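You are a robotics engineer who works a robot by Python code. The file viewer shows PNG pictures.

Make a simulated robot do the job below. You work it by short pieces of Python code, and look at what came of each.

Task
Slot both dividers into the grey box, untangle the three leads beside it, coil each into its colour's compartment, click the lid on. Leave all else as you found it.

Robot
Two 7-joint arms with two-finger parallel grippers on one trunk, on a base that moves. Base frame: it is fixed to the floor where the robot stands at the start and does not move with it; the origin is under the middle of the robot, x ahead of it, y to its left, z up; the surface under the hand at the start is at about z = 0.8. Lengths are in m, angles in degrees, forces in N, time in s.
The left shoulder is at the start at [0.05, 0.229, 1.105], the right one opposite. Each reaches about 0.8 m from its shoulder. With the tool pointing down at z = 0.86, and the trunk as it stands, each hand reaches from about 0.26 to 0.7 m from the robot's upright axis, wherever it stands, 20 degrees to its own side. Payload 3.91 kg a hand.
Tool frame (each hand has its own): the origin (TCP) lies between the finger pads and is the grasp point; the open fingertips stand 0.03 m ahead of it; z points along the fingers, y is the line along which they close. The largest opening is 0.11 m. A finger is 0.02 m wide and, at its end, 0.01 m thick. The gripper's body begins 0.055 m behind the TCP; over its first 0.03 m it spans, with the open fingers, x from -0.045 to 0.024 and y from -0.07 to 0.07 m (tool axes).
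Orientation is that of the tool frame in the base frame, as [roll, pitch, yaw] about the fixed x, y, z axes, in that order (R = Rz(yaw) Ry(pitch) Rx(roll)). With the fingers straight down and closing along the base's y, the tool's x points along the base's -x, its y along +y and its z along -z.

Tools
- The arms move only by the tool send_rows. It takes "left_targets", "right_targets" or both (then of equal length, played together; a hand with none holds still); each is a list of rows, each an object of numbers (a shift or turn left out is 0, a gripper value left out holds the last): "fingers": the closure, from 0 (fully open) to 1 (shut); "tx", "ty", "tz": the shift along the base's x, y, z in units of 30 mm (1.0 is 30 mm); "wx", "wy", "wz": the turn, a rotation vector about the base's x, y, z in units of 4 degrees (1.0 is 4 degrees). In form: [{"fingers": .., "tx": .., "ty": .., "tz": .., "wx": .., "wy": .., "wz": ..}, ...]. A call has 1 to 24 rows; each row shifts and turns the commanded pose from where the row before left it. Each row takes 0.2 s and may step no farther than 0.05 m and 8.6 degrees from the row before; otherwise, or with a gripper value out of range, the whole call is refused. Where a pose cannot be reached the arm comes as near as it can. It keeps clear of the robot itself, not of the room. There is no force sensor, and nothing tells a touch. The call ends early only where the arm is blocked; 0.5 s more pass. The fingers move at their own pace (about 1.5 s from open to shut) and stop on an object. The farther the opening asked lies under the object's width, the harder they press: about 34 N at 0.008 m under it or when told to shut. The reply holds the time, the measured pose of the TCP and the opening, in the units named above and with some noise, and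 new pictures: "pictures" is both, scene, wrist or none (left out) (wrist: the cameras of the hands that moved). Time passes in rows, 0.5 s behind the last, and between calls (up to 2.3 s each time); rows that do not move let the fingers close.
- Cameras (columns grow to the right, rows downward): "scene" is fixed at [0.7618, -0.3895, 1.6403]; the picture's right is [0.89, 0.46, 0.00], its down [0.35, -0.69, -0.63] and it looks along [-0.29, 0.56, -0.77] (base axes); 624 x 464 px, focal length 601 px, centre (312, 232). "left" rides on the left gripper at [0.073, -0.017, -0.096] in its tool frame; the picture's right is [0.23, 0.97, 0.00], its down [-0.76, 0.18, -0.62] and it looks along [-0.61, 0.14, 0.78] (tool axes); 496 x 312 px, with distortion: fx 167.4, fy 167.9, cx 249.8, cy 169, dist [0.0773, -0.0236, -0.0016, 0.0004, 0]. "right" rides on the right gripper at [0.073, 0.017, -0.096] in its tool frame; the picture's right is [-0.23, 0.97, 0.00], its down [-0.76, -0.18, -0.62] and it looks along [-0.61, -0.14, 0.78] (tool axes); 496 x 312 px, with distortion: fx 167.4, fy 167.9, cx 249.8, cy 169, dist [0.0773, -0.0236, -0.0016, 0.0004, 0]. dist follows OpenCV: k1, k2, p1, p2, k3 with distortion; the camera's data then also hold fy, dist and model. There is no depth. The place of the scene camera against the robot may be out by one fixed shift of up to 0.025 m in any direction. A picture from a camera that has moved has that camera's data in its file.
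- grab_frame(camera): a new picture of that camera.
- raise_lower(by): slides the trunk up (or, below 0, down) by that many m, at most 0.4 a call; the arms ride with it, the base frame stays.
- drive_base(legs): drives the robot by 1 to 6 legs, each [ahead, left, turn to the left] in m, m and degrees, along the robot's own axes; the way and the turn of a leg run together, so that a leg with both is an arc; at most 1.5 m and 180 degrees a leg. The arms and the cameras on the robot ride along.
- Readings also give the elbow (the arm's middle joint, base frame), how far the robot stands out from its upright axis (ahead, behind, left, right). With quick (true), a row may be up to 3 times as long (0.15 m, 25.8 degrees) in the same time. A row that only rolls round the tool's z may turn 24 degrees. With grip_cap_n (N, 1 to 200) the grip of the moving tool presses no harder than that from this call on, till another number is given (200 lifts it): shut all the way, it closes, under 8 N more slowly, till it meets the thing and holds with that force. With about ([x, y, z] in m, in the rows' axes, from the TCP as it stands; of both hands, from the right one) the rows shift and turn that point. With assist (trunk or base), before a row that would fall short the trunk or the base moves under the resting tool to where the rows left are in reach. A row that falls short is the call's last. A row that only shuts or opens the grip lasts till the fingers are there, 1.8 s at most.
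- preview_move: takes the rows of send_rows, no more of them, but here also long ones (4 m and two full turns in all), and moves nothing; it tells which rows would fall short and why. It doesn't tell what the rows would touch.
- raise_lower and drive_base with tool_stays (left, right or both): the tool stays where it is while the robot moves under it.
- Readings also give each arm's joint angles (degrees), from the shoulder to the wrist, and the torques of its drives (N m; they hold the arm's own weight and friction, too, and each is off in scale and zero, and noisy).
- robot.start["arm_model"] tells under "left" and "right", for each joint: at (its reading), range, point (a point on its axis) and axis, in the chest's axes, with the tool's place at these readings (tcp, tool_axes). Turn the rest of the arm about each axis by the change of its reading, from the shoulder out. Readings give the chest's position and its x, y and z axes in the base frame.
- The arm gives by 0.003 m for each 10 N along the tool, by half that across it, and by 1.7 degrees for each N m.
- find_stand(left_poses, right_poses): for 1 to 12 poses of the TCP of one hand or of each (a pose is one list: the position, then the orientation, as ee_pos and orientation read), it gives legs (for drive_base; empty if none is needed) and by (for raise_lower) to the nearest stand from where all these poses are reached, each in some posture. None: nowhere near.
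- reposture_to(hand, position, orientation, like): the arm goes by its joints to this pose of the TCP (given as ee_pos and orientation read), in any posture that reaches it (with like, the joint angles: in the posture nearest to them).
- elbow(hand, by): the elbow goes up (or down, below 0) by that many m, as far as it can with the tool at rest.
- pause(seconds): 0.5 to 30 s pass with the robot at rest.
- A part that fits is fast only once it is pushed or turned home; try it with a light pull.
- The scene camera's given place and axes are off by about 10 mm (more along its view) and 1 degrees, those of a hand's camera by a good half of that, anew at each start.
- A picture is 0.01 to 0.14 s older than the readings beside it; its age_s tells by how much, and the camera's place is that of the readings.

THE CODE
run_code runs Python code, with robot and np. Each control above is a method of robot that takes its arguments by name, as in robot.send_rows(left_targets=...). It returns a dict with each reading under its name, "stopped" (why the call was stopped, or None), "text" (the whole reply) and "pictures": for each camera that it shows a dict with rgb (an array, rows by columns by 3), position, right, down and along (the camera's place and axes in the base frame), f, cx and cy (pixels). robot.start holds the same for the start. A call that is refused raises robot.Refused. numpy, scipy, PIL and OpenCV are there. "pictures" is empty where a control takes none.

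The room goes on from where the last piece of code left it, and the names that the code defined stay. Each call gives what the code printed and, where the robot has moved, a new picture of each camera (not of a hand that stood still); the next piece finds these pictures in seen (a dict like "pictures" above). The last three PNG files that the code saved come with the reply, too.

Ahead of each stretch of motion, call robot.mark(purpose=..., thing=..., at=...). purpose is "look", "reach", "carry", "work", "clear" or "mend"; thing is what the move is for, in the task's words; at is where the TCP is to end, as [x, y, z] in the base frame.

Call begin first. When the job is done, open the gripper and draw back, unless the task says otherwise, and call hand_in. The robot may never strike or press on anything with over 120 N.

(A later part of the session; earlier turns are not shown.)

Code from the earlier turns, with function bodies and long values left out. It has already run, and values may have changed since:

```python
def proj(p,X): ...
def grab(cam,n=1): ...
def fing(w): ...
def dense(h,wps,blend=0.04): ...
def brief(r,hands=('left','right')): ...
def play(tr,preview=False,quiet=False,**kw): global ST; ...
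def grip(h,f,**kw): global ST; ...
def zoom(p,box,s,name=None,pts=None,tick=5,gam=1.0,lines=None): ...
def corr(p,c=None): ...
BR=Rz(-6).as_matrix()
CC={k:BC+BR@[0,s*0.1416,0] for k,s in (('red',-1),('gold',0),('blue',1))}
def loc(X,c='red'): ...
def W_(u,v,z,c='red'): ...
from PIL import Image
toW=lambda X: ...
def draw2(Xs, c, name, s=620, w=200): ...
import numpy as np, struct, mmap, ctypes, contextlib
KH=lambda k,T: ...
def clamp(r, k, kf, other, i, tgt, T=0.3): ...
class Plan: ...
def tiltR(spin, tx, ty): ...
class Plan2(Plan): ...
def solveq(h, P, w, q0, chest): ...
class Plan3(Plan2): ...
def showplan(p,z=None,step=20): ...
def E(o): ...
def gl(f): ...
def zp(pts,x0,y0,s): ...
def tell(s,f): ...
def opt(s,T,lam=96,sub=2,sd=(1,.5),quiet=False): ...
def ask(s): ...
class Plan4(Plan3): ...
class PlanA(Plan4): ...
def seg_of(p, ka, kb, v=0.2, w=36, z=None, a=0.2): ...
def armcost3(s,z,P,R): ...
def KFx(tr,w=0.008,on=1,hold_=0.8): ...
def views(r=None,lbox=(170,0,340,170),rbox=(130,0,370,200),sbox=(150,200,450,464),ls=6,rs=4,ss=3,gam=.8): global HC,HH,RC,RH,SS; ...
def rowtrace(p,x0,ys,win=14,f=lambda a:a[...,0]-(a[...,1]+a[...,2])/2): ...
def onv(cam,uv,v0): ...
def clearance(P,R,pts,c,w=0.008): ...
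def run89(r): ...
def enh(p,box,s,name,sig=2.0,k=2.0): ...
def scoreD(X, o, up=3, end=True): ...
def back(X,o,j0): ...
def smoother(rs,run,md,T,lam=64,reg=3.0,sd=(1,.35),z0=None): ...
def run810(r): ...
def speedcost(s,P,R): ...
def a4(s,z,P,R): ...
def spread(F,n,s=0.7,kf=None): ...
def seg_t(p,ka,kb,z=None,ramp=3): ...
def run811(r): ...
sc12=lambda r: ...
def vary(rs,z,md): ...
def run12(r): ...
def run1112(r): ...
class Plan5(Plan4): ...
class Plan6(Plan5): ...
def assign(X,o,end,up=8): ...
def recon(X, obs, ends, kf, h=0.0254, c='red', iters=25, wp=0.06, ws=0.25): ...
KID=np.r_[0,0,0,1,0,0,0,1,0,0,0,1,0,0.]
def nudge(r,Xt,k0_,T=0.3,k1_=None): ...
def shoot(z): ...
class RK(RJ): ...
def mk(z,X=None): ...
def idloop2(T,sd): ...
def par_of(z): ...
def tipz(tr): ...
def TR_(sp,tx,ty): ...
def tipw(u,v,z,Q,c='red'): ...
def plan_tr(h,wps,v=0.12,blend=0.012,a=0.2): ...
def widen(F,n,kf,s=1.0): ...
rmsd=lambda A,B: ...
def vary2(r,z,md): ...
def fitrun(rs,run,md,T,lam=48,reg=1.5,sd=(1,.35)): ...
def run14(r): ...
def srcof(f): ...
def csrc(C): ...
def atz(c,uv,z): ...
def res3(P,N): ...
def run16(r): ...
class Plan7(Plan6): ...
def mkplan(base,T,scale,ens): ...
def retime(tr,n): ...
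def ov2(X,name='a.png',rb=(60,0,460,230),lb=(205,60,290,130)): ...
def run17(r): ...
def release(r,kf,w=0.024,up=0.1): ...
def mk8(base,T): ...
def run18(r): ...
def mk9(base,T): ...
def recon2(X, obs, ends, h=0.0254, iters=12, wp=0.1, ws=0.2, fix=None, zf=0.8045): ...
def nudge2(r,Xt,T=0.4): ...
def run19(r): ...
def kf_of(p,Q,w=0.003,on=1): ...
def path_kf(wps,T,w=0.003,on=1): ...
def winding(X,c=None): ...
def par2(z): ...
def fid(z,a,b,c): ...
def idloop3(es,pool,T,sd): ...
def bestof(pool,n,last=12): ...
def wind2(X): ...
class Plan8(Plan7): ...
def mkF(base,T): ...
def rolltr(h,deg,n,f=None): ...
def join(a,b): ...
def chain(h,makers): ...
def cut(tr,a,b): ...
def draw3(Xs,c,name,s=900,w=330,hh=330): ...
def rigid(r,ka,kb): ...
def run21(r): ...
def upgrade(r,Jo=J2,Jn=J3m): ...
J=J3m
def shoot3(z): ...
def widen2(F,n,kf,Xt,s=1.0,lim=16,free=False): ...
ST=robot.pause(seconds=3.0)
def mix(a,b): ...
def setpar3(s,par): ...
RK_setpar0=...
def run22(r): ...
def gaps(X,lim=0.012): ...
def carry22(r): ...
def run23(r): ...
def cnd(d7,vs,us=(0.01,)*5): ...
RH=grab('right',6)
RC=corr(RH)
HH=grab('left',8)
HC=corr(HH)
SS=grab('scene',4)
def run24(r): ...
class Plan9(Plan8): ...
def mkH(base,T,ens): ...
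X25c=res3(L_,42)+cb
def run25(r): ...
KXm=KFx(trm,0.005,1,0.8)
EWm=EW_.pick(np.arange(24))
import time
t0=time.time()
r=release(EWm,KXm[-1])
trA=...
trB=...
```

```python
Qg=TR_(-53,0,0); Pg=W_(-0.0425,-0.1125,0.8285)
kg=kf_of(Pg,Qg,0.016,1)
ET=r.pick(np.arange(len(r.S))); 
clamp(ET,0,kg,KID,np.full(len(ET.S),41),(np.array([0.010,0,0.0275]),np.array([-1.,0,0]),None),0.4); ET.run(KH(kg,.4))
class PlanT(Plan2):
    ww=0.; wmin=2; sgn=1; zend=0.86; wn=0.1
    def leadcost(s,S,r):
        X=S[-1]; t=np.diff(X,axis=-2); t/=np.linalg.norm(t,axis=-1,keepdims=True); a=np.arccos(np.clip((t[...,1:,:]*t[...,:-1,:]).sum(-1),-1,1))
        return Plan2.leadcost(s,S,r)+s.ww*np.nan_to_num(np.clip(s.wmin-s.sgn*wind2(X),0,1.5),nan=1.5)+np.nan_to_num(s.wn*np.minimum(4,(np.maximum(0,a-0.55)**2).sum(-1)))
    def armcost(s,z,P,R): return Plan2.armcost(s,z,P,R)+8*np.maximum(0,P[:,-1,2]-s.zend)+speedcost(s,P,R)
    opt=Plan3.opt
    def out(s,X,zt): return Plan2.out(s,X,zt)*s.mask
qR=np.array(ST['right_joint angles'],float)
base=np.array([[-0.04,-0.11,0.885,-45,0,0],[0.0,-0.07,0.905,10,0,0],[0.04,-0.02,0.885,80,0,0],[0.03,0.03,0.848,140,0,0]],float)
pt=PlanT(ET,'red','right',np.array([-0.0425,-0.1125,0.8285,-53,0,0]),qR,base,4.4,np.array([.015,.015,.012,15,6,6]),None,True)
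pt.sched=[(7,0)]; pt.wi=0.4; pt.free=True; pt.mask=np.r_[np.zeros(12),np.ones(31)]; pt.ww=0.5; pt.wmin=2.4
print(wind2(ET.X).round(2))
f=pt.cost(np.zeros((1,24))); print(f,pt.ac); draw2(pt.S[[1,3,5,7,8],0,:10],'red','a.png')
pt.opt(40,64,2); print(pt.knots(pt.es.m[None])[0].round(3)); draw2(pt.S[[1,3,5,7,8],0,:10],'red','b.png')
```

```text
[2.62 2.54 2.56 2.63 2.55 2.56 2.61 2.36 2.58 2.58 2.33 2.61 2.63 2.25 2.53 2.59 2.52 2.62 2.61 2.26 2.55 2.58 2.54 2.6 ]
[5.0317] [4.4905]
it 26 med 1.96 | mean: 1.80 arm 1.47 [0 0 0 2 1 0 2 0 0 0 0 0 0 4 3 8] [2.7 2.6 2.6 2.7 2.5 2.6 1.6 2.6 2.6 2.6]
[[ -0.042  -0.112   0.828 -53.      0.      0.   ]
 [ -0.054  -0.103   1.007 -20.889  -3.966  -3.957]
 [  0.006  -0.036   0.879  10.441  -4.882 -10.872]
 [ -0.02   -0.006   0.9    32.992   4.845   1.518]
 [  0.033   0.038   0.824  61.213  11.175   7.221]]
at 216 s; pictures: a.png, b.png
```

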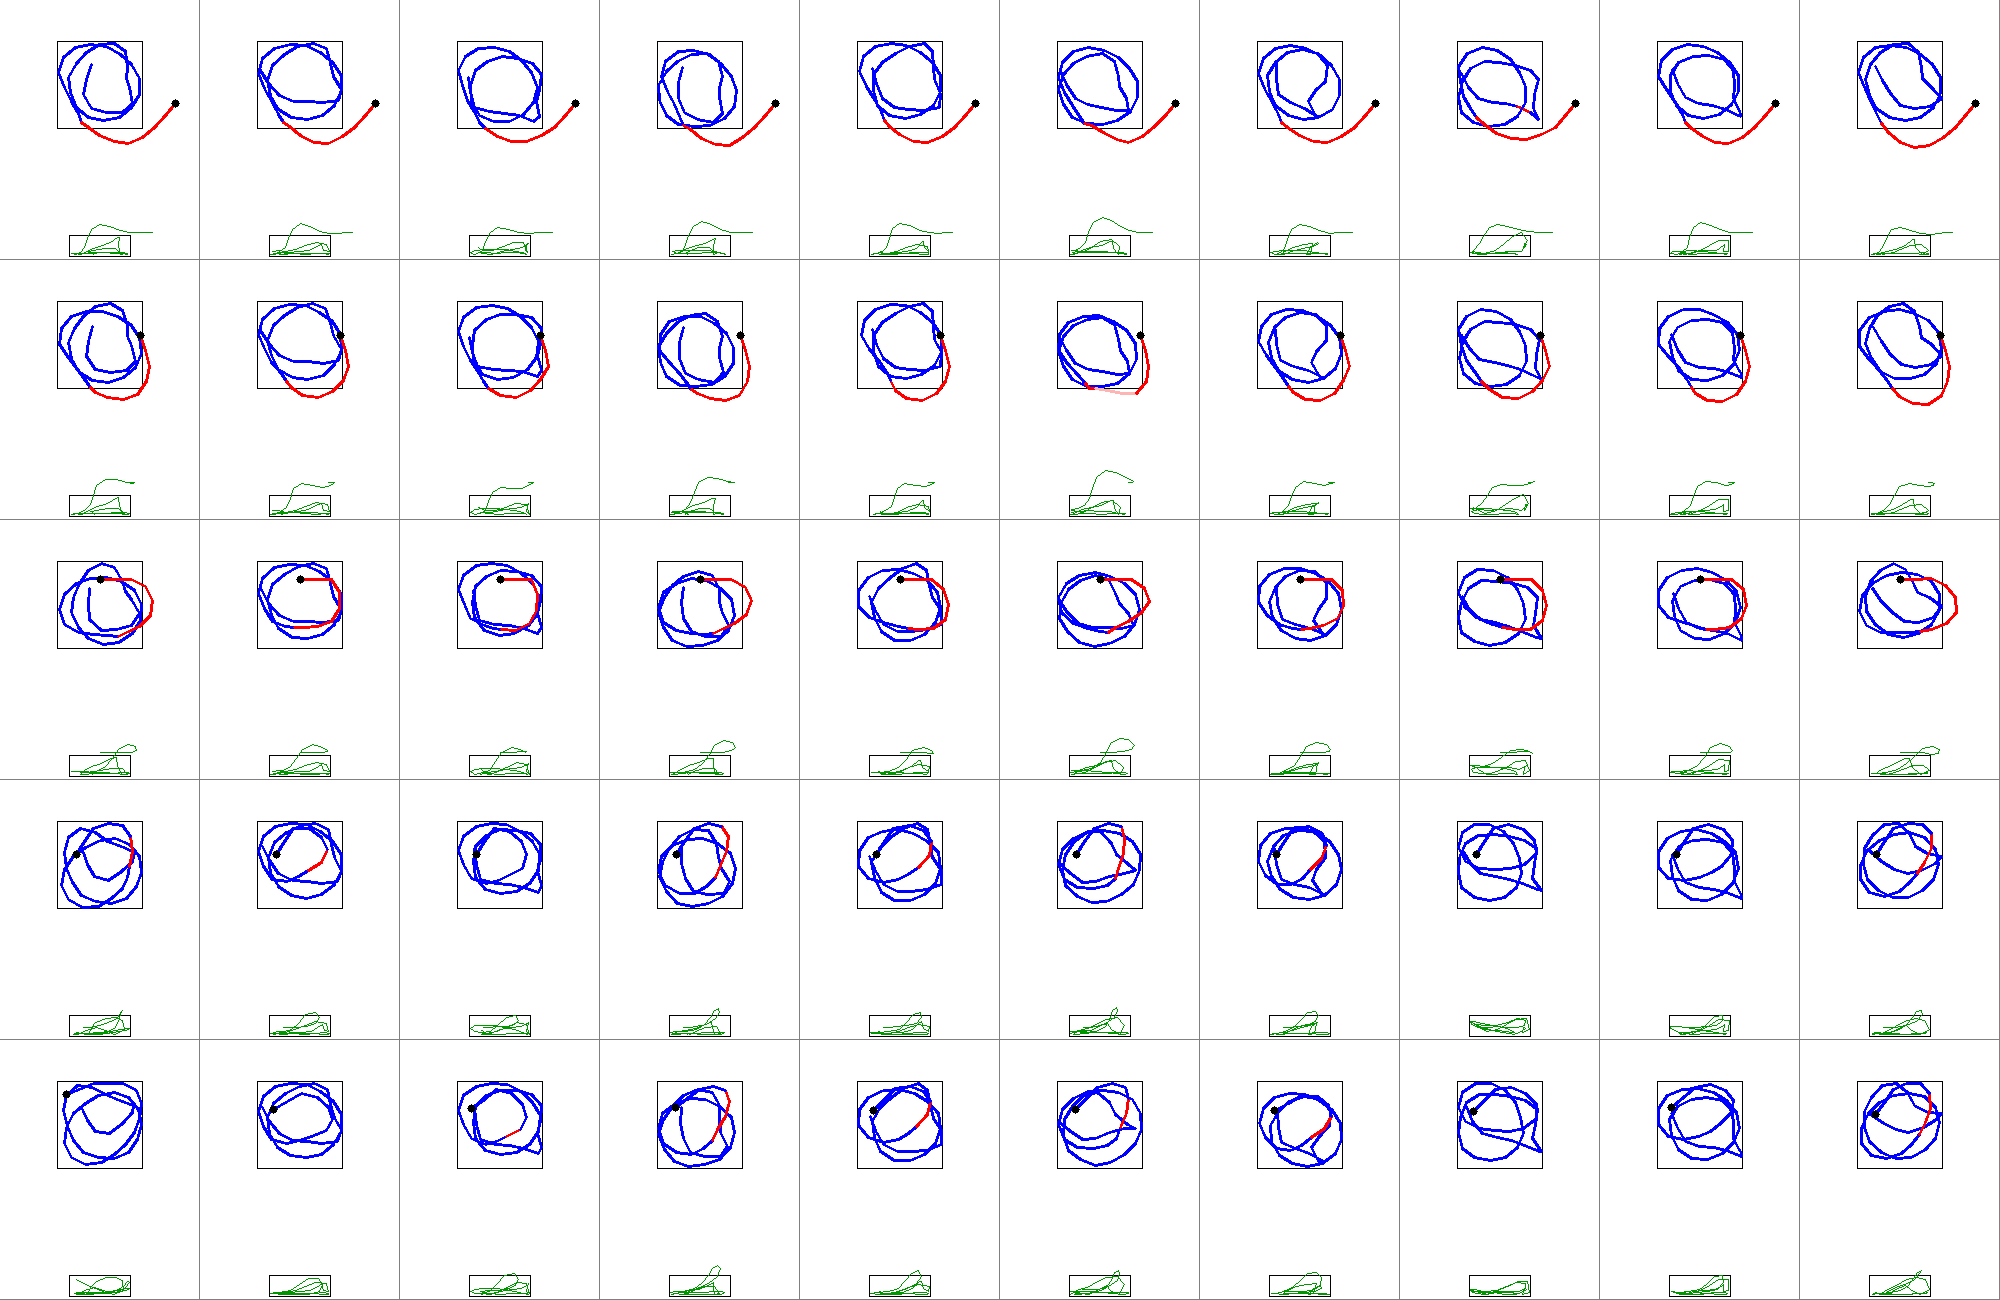

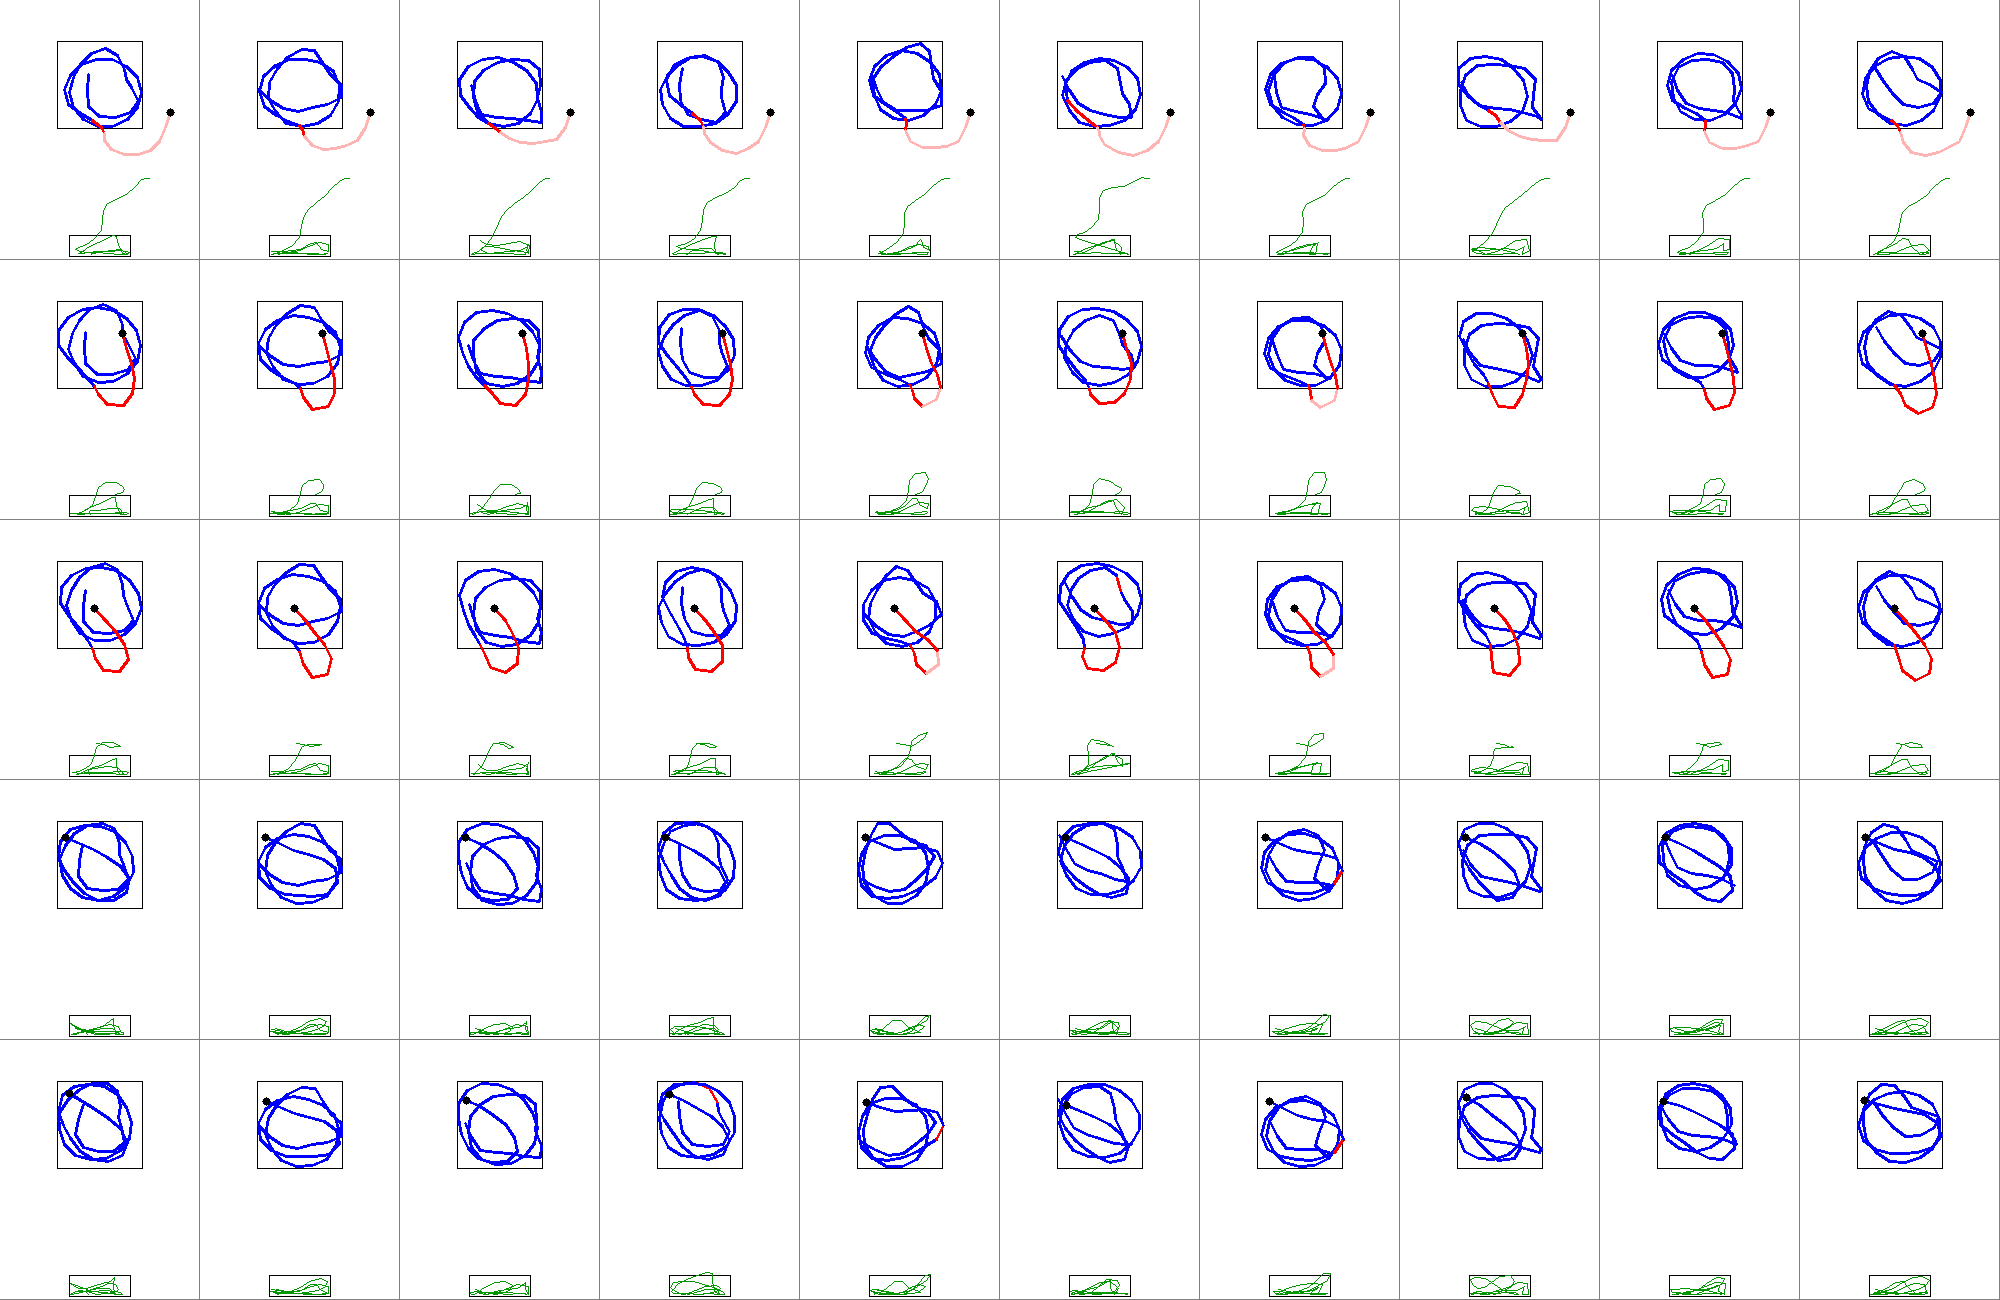

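```python
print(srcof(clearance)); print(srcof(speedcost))
def _acT(s,z,P,R):
    kn=s.knots(z); L=np.linalg.norm(np.diff(P,axis=1),axis=2).sum(1); Pp=P[:,4::4]; Rr=R[:,4::4]
    cl=clearance(Pp,Rr,(Pp-0.19*Rr[...,2])[:,:,None]+np.zeros((7,3)),s.c)
    near=np.linalg.norm(Pp[...,:2]-P[:,:1,:2],axis=-1)<0.008; near&=(Pp[...,2]>=P[:,:1,2]-.001); cl=np.where(near,1,cl); s.dbg=cl
    return 300*np.maximum(0,-cl).mean(1)+20*np.maximum(0,-cl).max(1)+0.3*L+0.0003*abs(np.diff(kn[...,3:],axis=1)).sum((1,2))+8*np.maximum(0,P[:,-1,2]-s.zend)+speedcost(s,P,R)
PlanT.armcost=_acT
def _posesT(s,z):
    Y=s.Bm@s.knots(z); return CC[s.c]*[1,1,0]+Y[...,:3]@BR.T,tiltR(Y[...,3],Y[...,4],Y[...,5])
PlanT.poses=_posesT
base=np.array([[-0.042,-0.11,0.88,-50,0,0],[-0.02,-0.085,0.905,-10,0,0],[0.02,-0.035,0.895,40,0,0],[0.035,0.01,0.875,80,0,0],[0.035,0.03,0.845,100,0,0]],float)
pt=PlanT(ET,'red','right',np.array([-0.0425,-0.1125,0.8285,-53,0,0]),qR,base,4.4,np.array([.008,.008,.008,12,4,4]),None,True)
pt.sched=[(7,0)]; pt.wi=0.6; pt.free=True; pt.mask=np.r_[np.zeros(14),np.ones(29)]; pt.ww=0.5; pt.wmin=2.6
f=pt.cost(np.zeros((1,30))); print(f,pt.ac,pt.dbg.round(3)); draw2(pt.S[[1,3,5,7,8],0,:10],'red','a.png')
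pt.opt(45,64,2); print(pt.knots(pt.es.m[None])[0].round(3)); draw2(pt.S[[1,3,5,7,8],0,:10],'red','b.png')
```

```text
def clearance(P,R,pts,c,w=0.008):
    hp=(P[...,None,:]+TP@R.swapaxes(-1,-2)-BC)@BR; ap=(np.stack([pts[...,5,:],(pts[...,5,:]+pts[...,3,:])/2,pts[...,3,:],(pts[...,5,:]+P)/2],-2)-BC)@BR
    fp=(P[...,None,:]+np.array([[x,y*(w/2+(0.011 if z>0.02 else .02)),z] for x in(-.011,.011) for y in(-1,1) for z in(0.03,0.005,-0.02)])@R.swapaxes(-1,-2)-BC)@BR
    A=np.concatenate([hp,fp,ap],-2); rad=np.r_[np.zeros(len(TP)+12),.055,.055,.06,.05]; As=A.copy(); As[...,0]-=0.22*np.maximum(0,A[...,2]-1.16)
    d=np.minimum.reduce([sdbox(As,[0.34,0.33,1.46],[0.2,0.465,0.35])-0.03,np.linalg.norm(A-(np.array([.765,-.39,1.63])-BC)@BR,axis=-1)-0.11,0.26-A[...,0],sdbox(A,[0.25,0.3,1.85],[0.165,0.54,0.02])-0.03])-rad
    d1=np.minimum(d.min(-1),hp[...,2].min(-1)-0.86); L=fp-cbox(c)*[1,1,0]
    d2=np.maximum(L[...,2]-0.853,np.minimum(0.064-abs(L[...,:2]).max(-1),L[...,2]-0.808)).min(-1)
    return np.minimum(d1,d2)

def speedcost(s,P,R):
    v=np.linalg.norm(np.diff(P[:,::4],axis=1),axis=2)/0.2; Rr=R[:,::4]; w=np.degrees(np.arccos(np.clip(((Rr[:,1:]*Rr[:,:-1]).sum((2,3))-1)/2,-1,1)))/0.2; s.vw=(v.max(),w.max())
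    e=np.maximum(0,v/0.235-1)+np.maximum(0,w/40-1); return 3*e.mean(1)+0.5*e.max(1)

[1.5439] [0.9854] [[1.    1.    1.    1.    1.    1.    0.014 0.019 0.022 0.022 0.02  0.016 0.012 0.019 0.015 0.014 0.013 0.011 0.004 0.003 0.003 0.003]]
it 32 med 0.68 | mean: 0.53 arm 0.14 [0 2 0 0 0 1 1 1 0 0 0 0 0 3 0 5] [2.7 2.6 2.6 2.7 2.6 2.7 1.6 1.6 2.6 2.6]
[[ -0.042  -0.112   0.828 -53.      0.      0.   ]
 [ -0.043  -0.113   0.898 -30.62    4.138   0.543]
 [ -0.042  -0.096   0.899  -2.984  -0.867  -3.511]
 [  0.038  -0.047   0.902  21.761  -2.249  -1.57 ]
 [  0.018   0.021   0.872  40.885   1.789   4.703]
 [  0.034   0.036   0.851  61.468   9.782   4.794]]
at 216 s; pictures: a.png, b.png
```

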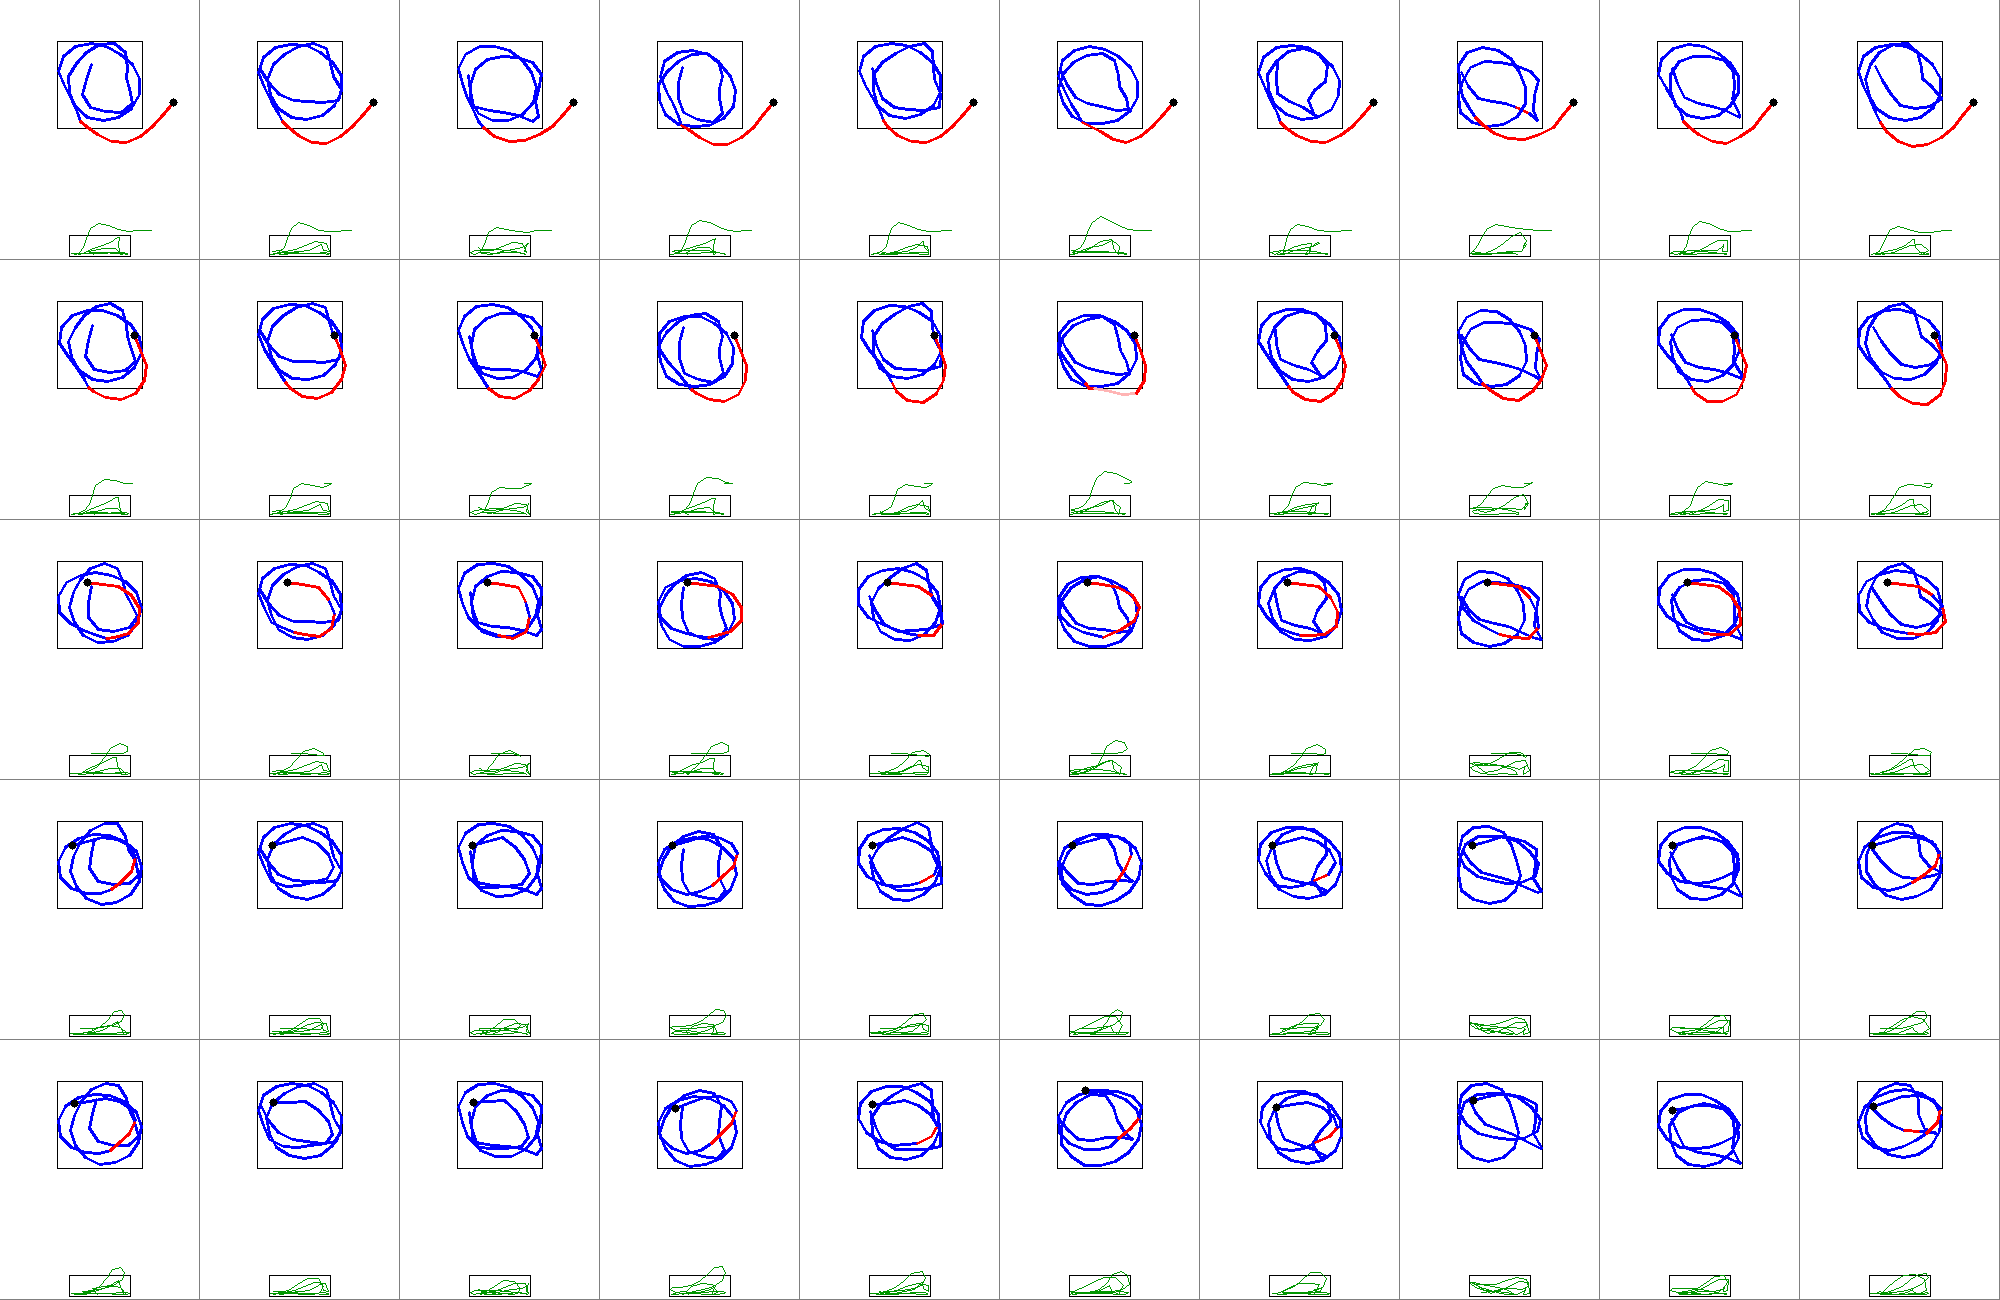

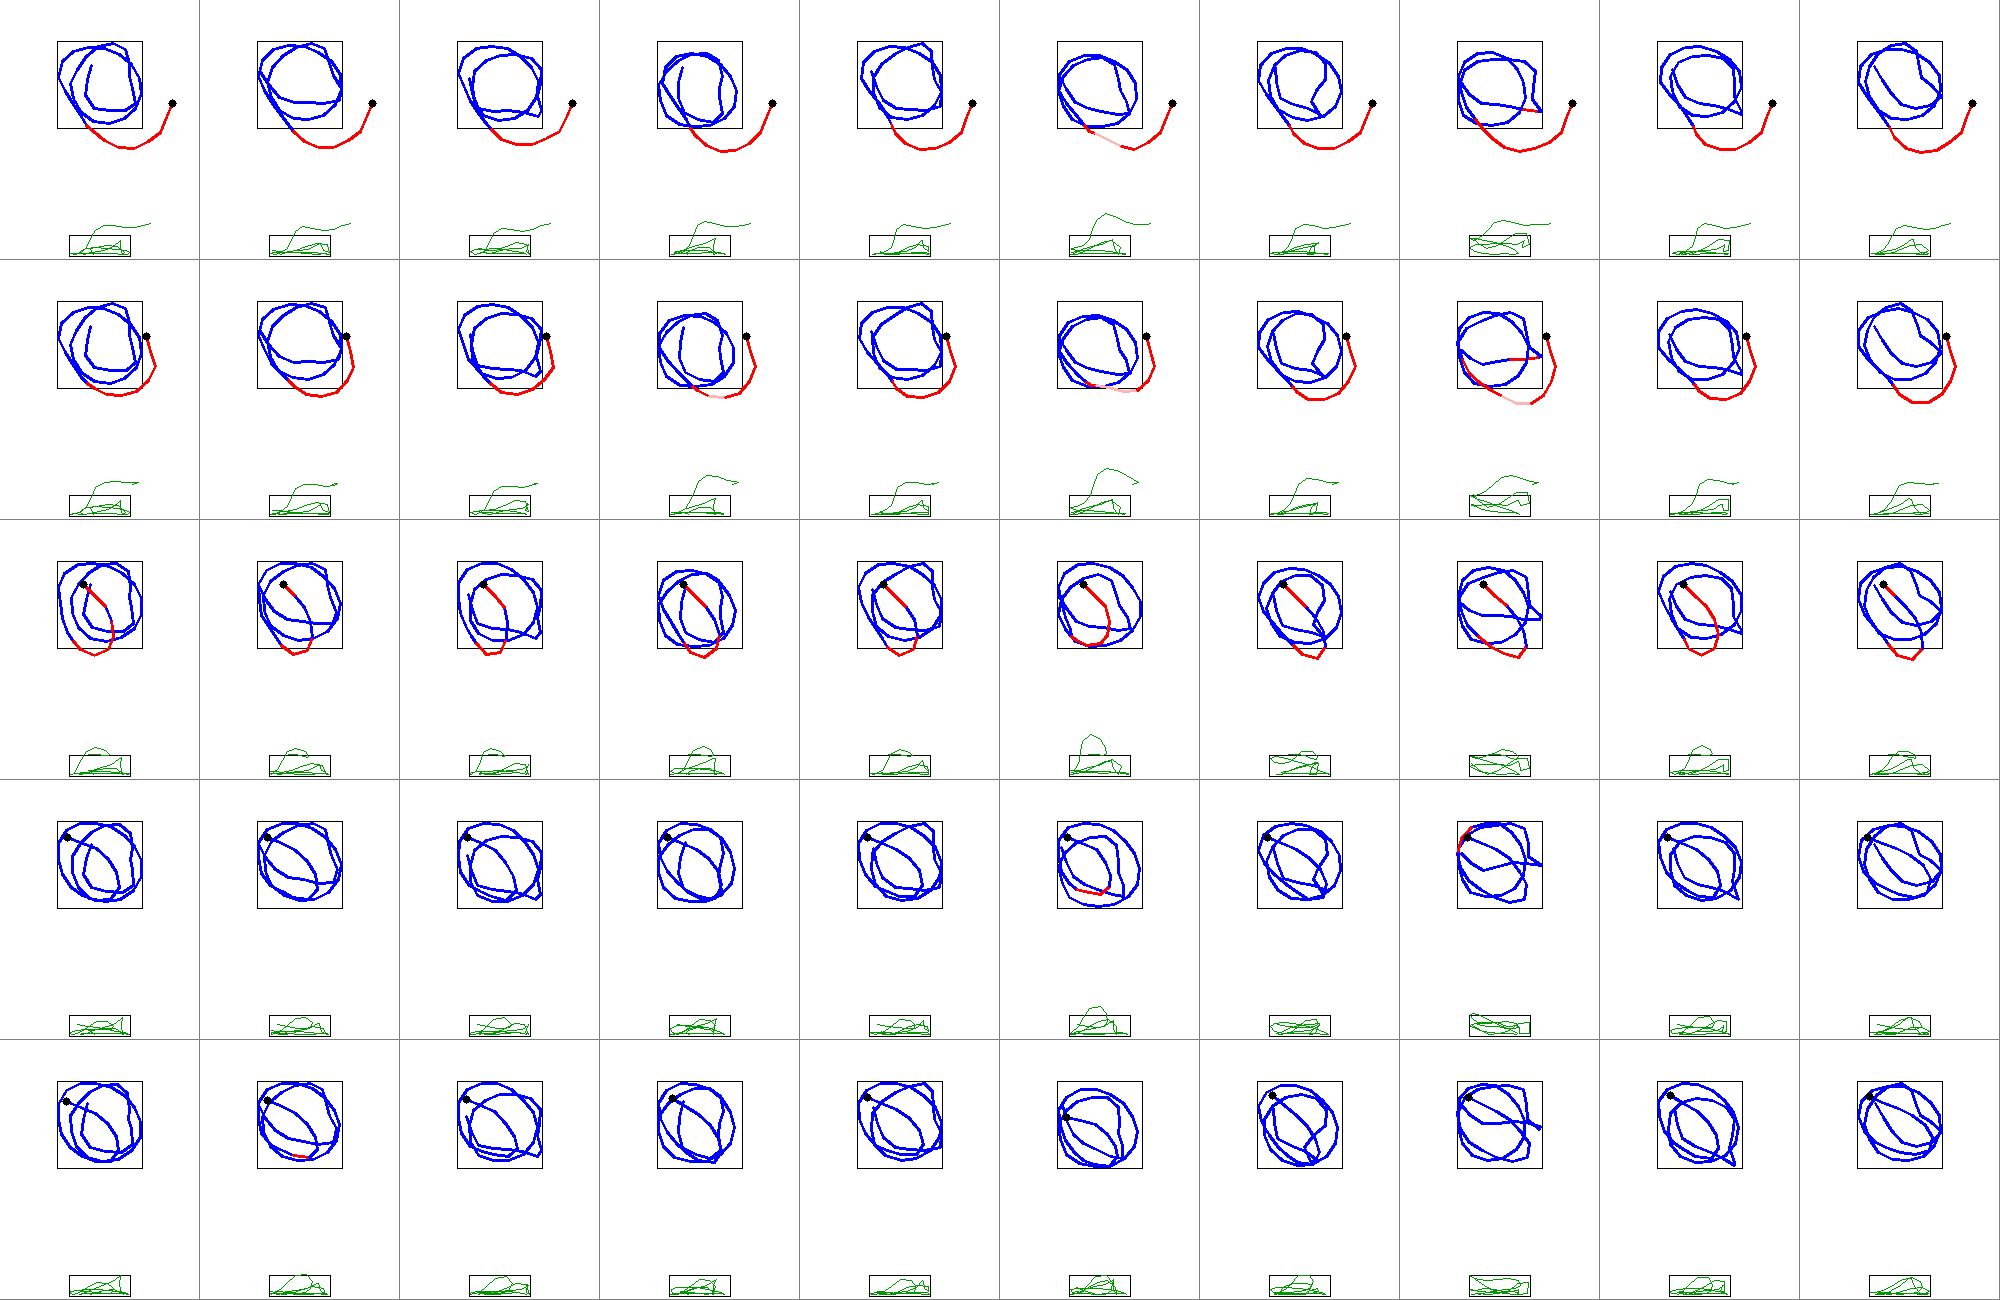

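```python
robot.mark(purpose='reach',thing='red lead (USB plug end)',at=Pg.round(3).tolist())
tr=plan_tr('right',[(Pg+[0,0,0.05],Qg),(Pg,Qg)],0.1,0.015)
play({'right':tr},True)
play({'right':tr}); grip('right',1.0)
RH=grab('right',2); RC=corr(RH); Image.fromarray(zoom(RH,(130,0,400,220),5,gam=.8)).save('a.png')
```

```text
6 rows: every row is in reach
t 217.7 stopped None
right [0.6573, -0.29, 0.8311] [-179.9, 0.2, 126.9] open 0.0276 err mm [-0.6 -1.7  2.6] deg [-0.2 -0.  -0.1]
   J [51.3, 35.1, -75.6, 73.4, 61.9, -73.0, 85.7] T [10.82, 1.82, 7.1, 2.13, -0.39, 0.24, 0.14] elb [0.4075, -0.4276, 1.1178]
t 218.2 stopped None
right [0.6565, -0.2908, 0.8304] [-179.9, 0.2, 126.9] open 0.015 err mm [-1.4 -2.5  1.9] deg [-0.2 -0.  -0.1]
   J [51.3, 35.1, -75.5, 73.3, 61.9, -73.0, 85.6] T [11.42, 2.2, 6.23, 2.36, -0.25, 0.17, 0.14] elb [0.4066, -0.4266, 1.1192]
at 218 s; pictures: scene, right, a.png
```

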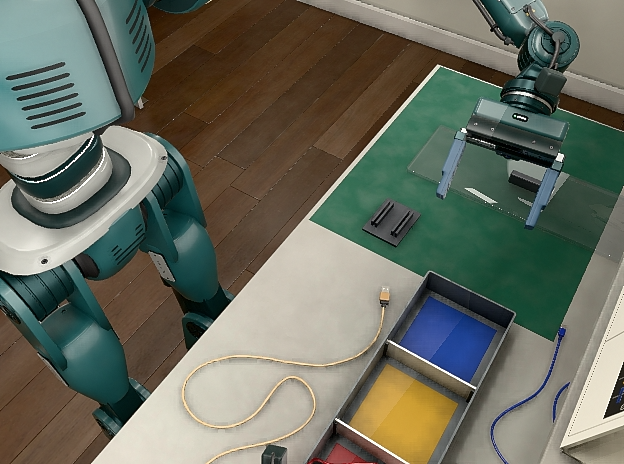

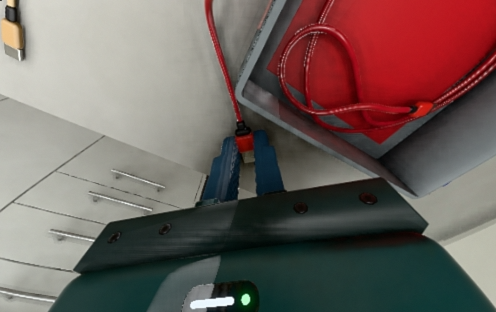

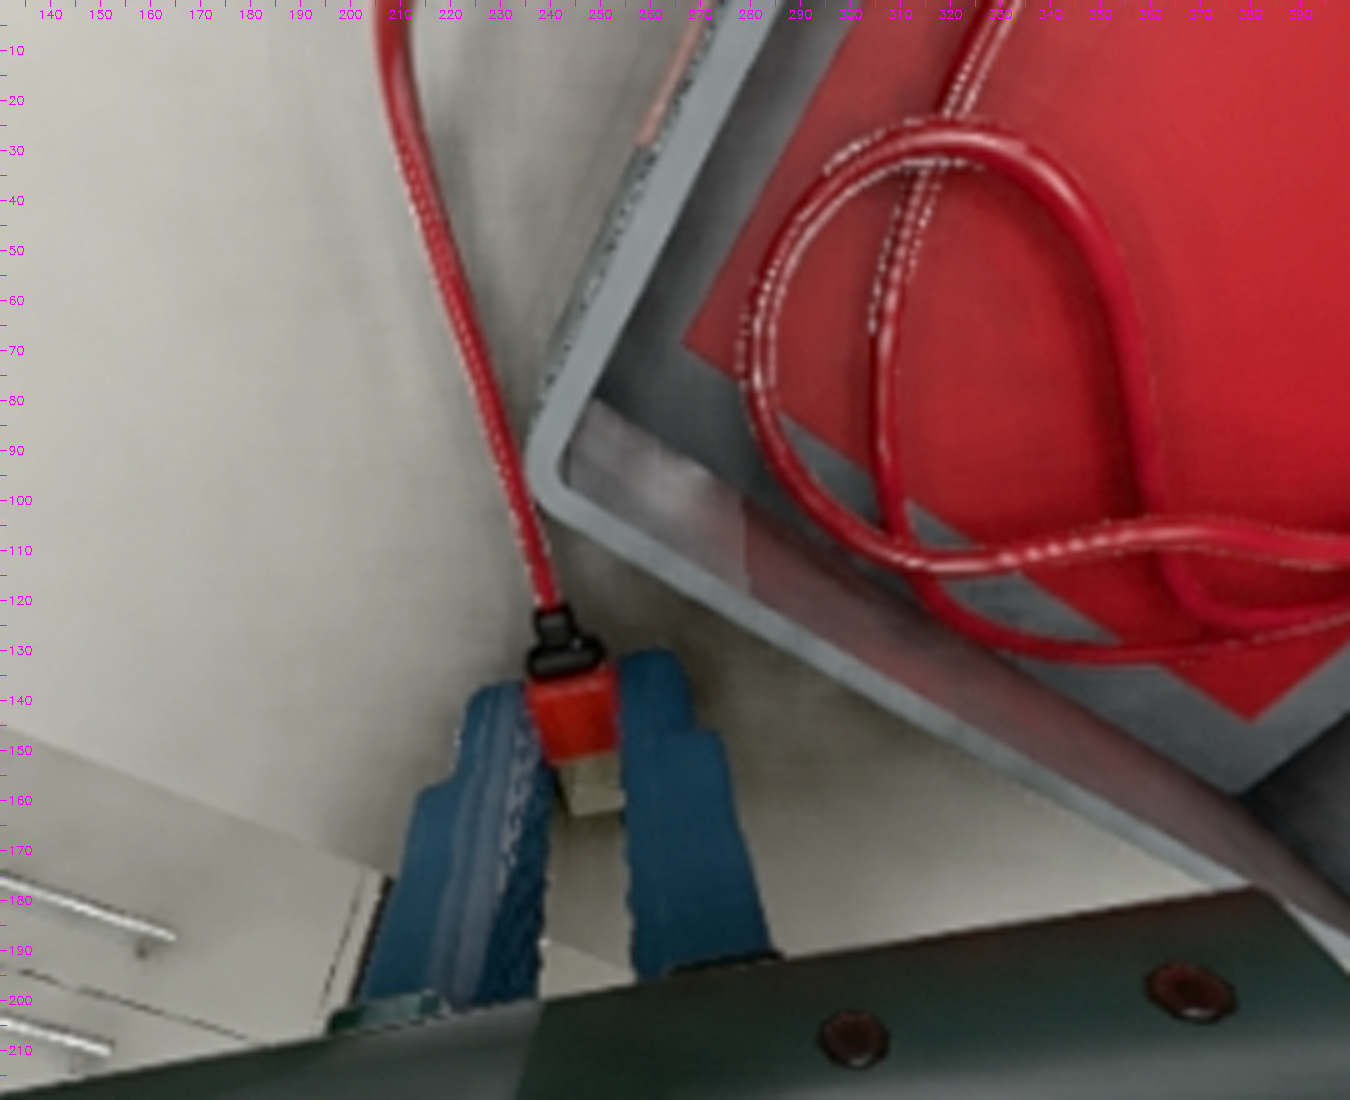

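```python
wp=[(W_(-0.043,-0.113,0.895),TR_(-36,0,0)),(W_(-0.025,-0.09,0.902),TR_(-8,0,0)),(W_(0.03,-0.042,0.902),TR_(25,0,0)),(W_(0.028,0.012,0.876),TR_(55,0,0)),(W_(0.031,0.030,0.849),TR_(74,0,0))]
tr=plan_tr('right',wp,0.11,0.018); print(len(tr[0])-1)
r_=ET.pick(range(len(ET.S))); S_=r_.run(KFx(tr,0.016),None,4); draw2(S_[:,:10],'red','b.png')
pv=play({'right':tr},True)
if 'every row' in pv['text']:
    robot.mark(purpose='carry',thing='red lead (tail into its compartment)',at=wp[-1][0].round(3).tolist())
    play({'right':tr})
    views(lbox=(205,50,300,135),rbox=(60,0,460,230),ls=8,rs=3)
```

```text
42
42 rows: every row is in reach
t 227.2 stopped None
right [0.7457, -0.1554, 0.8511] [-179.9, 0.2, -106.4] open 0.015 err mm [-0.2 -1.2  2.1] deg [ 0.2 -0.2 -0.4]
   J [63.6, 5.5, -85.2, 40.0, 71.0, -71.3, -43.1] T [13.75, -2.23, 4.69, 0.28, -0.28, 0.21, 0.06] elb [0.4911, -0.2823, 1.1426]
at 227 s; pictures: scene, right, a.png, b.png
```

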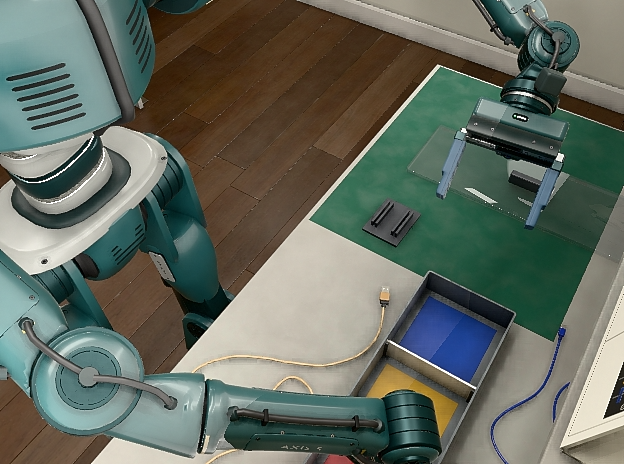

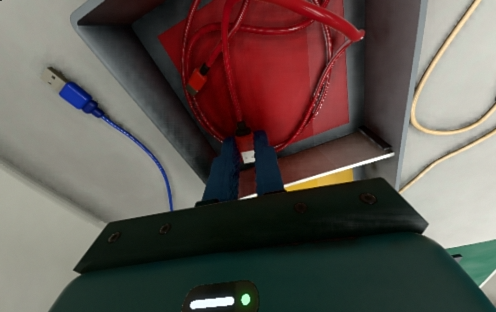

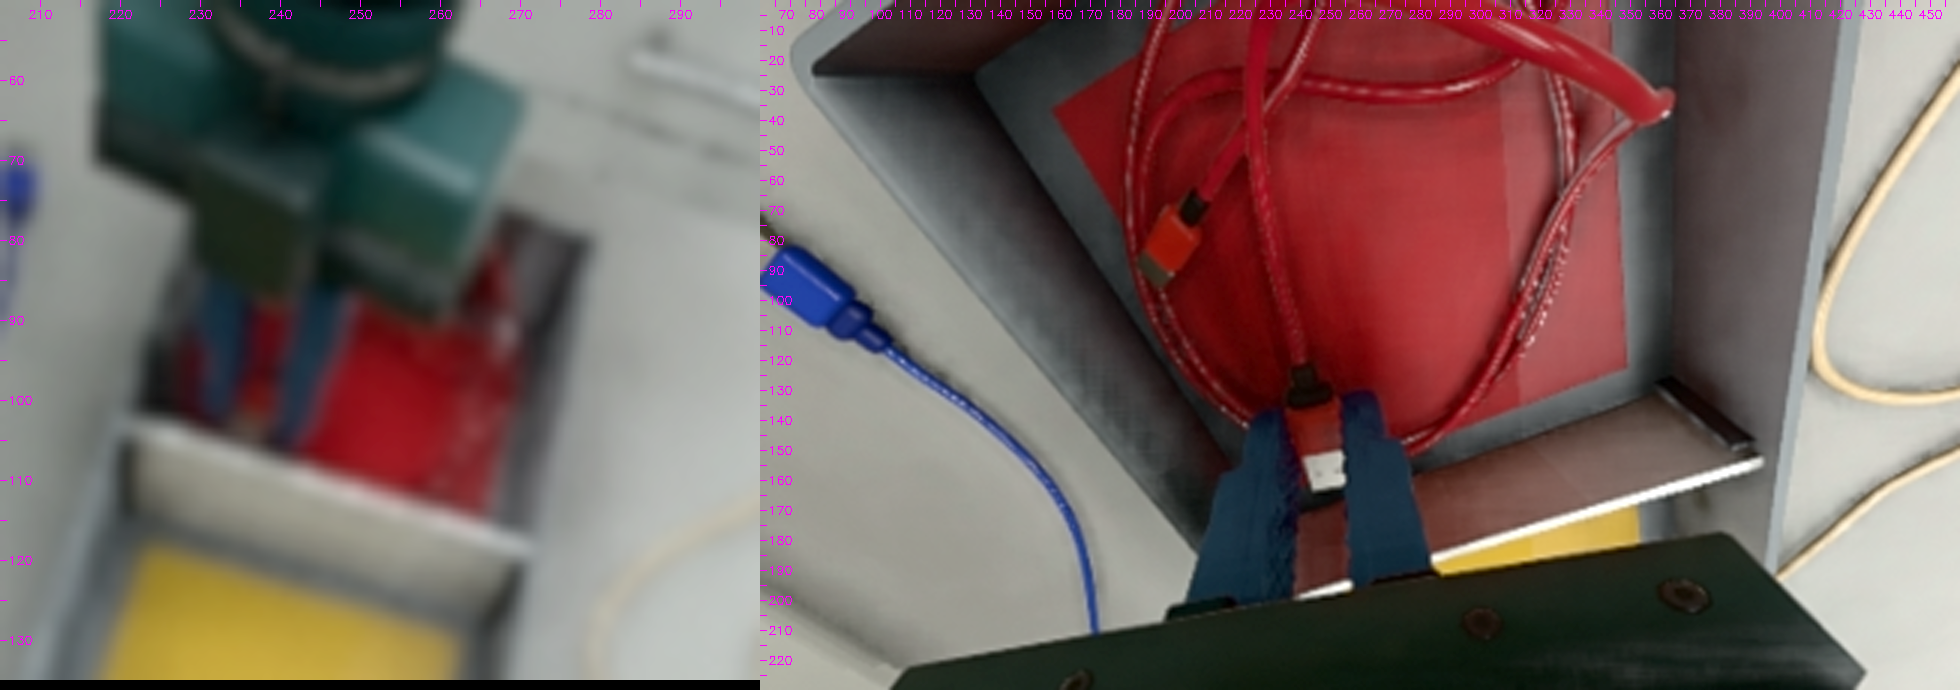

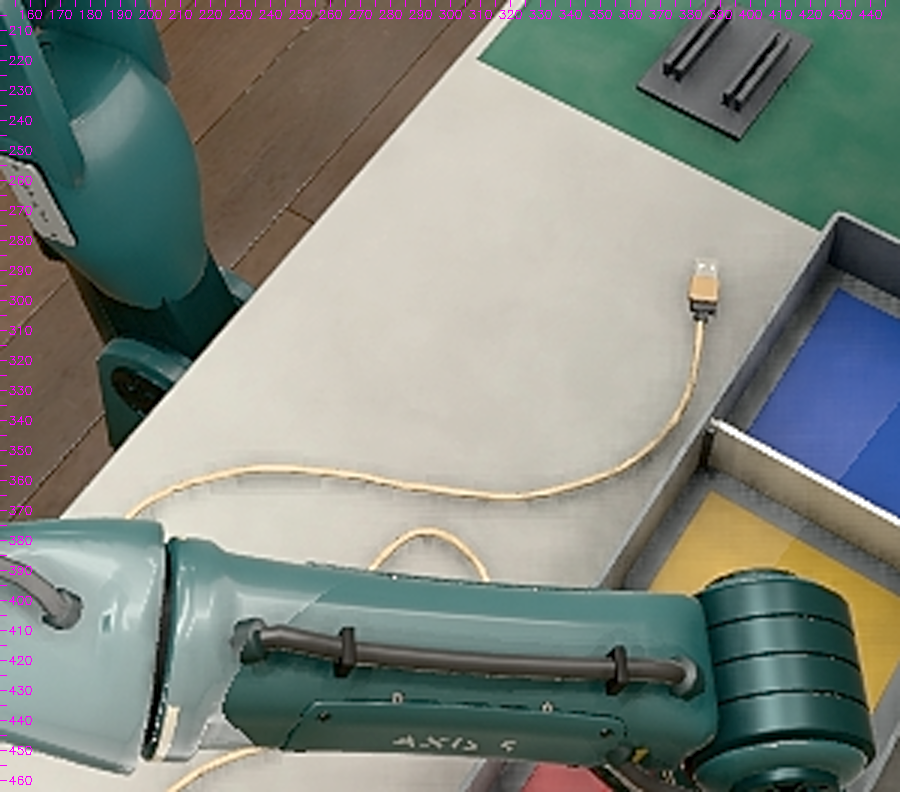

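```python
Xm=S_[-1]
Image.fromarray(zoom(RH,(160,0,400,170),8,gam=.7)).save('a.png')
Image.fromarray(zoom(HH,(240,62,290,122),22,gam=.6)).save('b.png')
for z in (0.84,0.85,0.86,0.87,0.88):
    P_=[atz(RC,p,z) for p in [(360,35),(335,18),(300,2)]]; print(z,loc(np.array(P_))[:,:2].tolist(),proj(HC,np.array(P_)).round().tolist())
draw3(Xm[:6],'red','c.png')
```

```text
0.84 [[-0.051, -0.013], [-0.041, -0.024], [-0.027, -0.037]] [[270.0, 94.0], [267.0, 90.0], [263.0, 86.0]]
0.85 [[-0.047, -0.015], [-0.037, -0.026], [-0.024, -0.037]] [[269.0, 91.0], [267.0, 87.0], [263.0, 83.0]]
0.86 [[-0.042, -0.017], [-0.034, -0.027], [-0.022, -0.037]] [[269.0, 87.0], [267.0, 83.0], [263.0, 79.0]]
0.87 [[-0.038, -0.02], [-0.03, -0.028], [-0.02, -0.037]] [[269.0, 82.0], [266.0, 79.0], [263.0, 76.0]]
0.88 [[-0.033, -0.022], [-0.026, -0.029], [-0.018, -0.037]] [[268.0, 78.0], [266.0, 75.0], [264.0, 72.0]]
at 227 s; pictures: a.png, b.png, c.png
```

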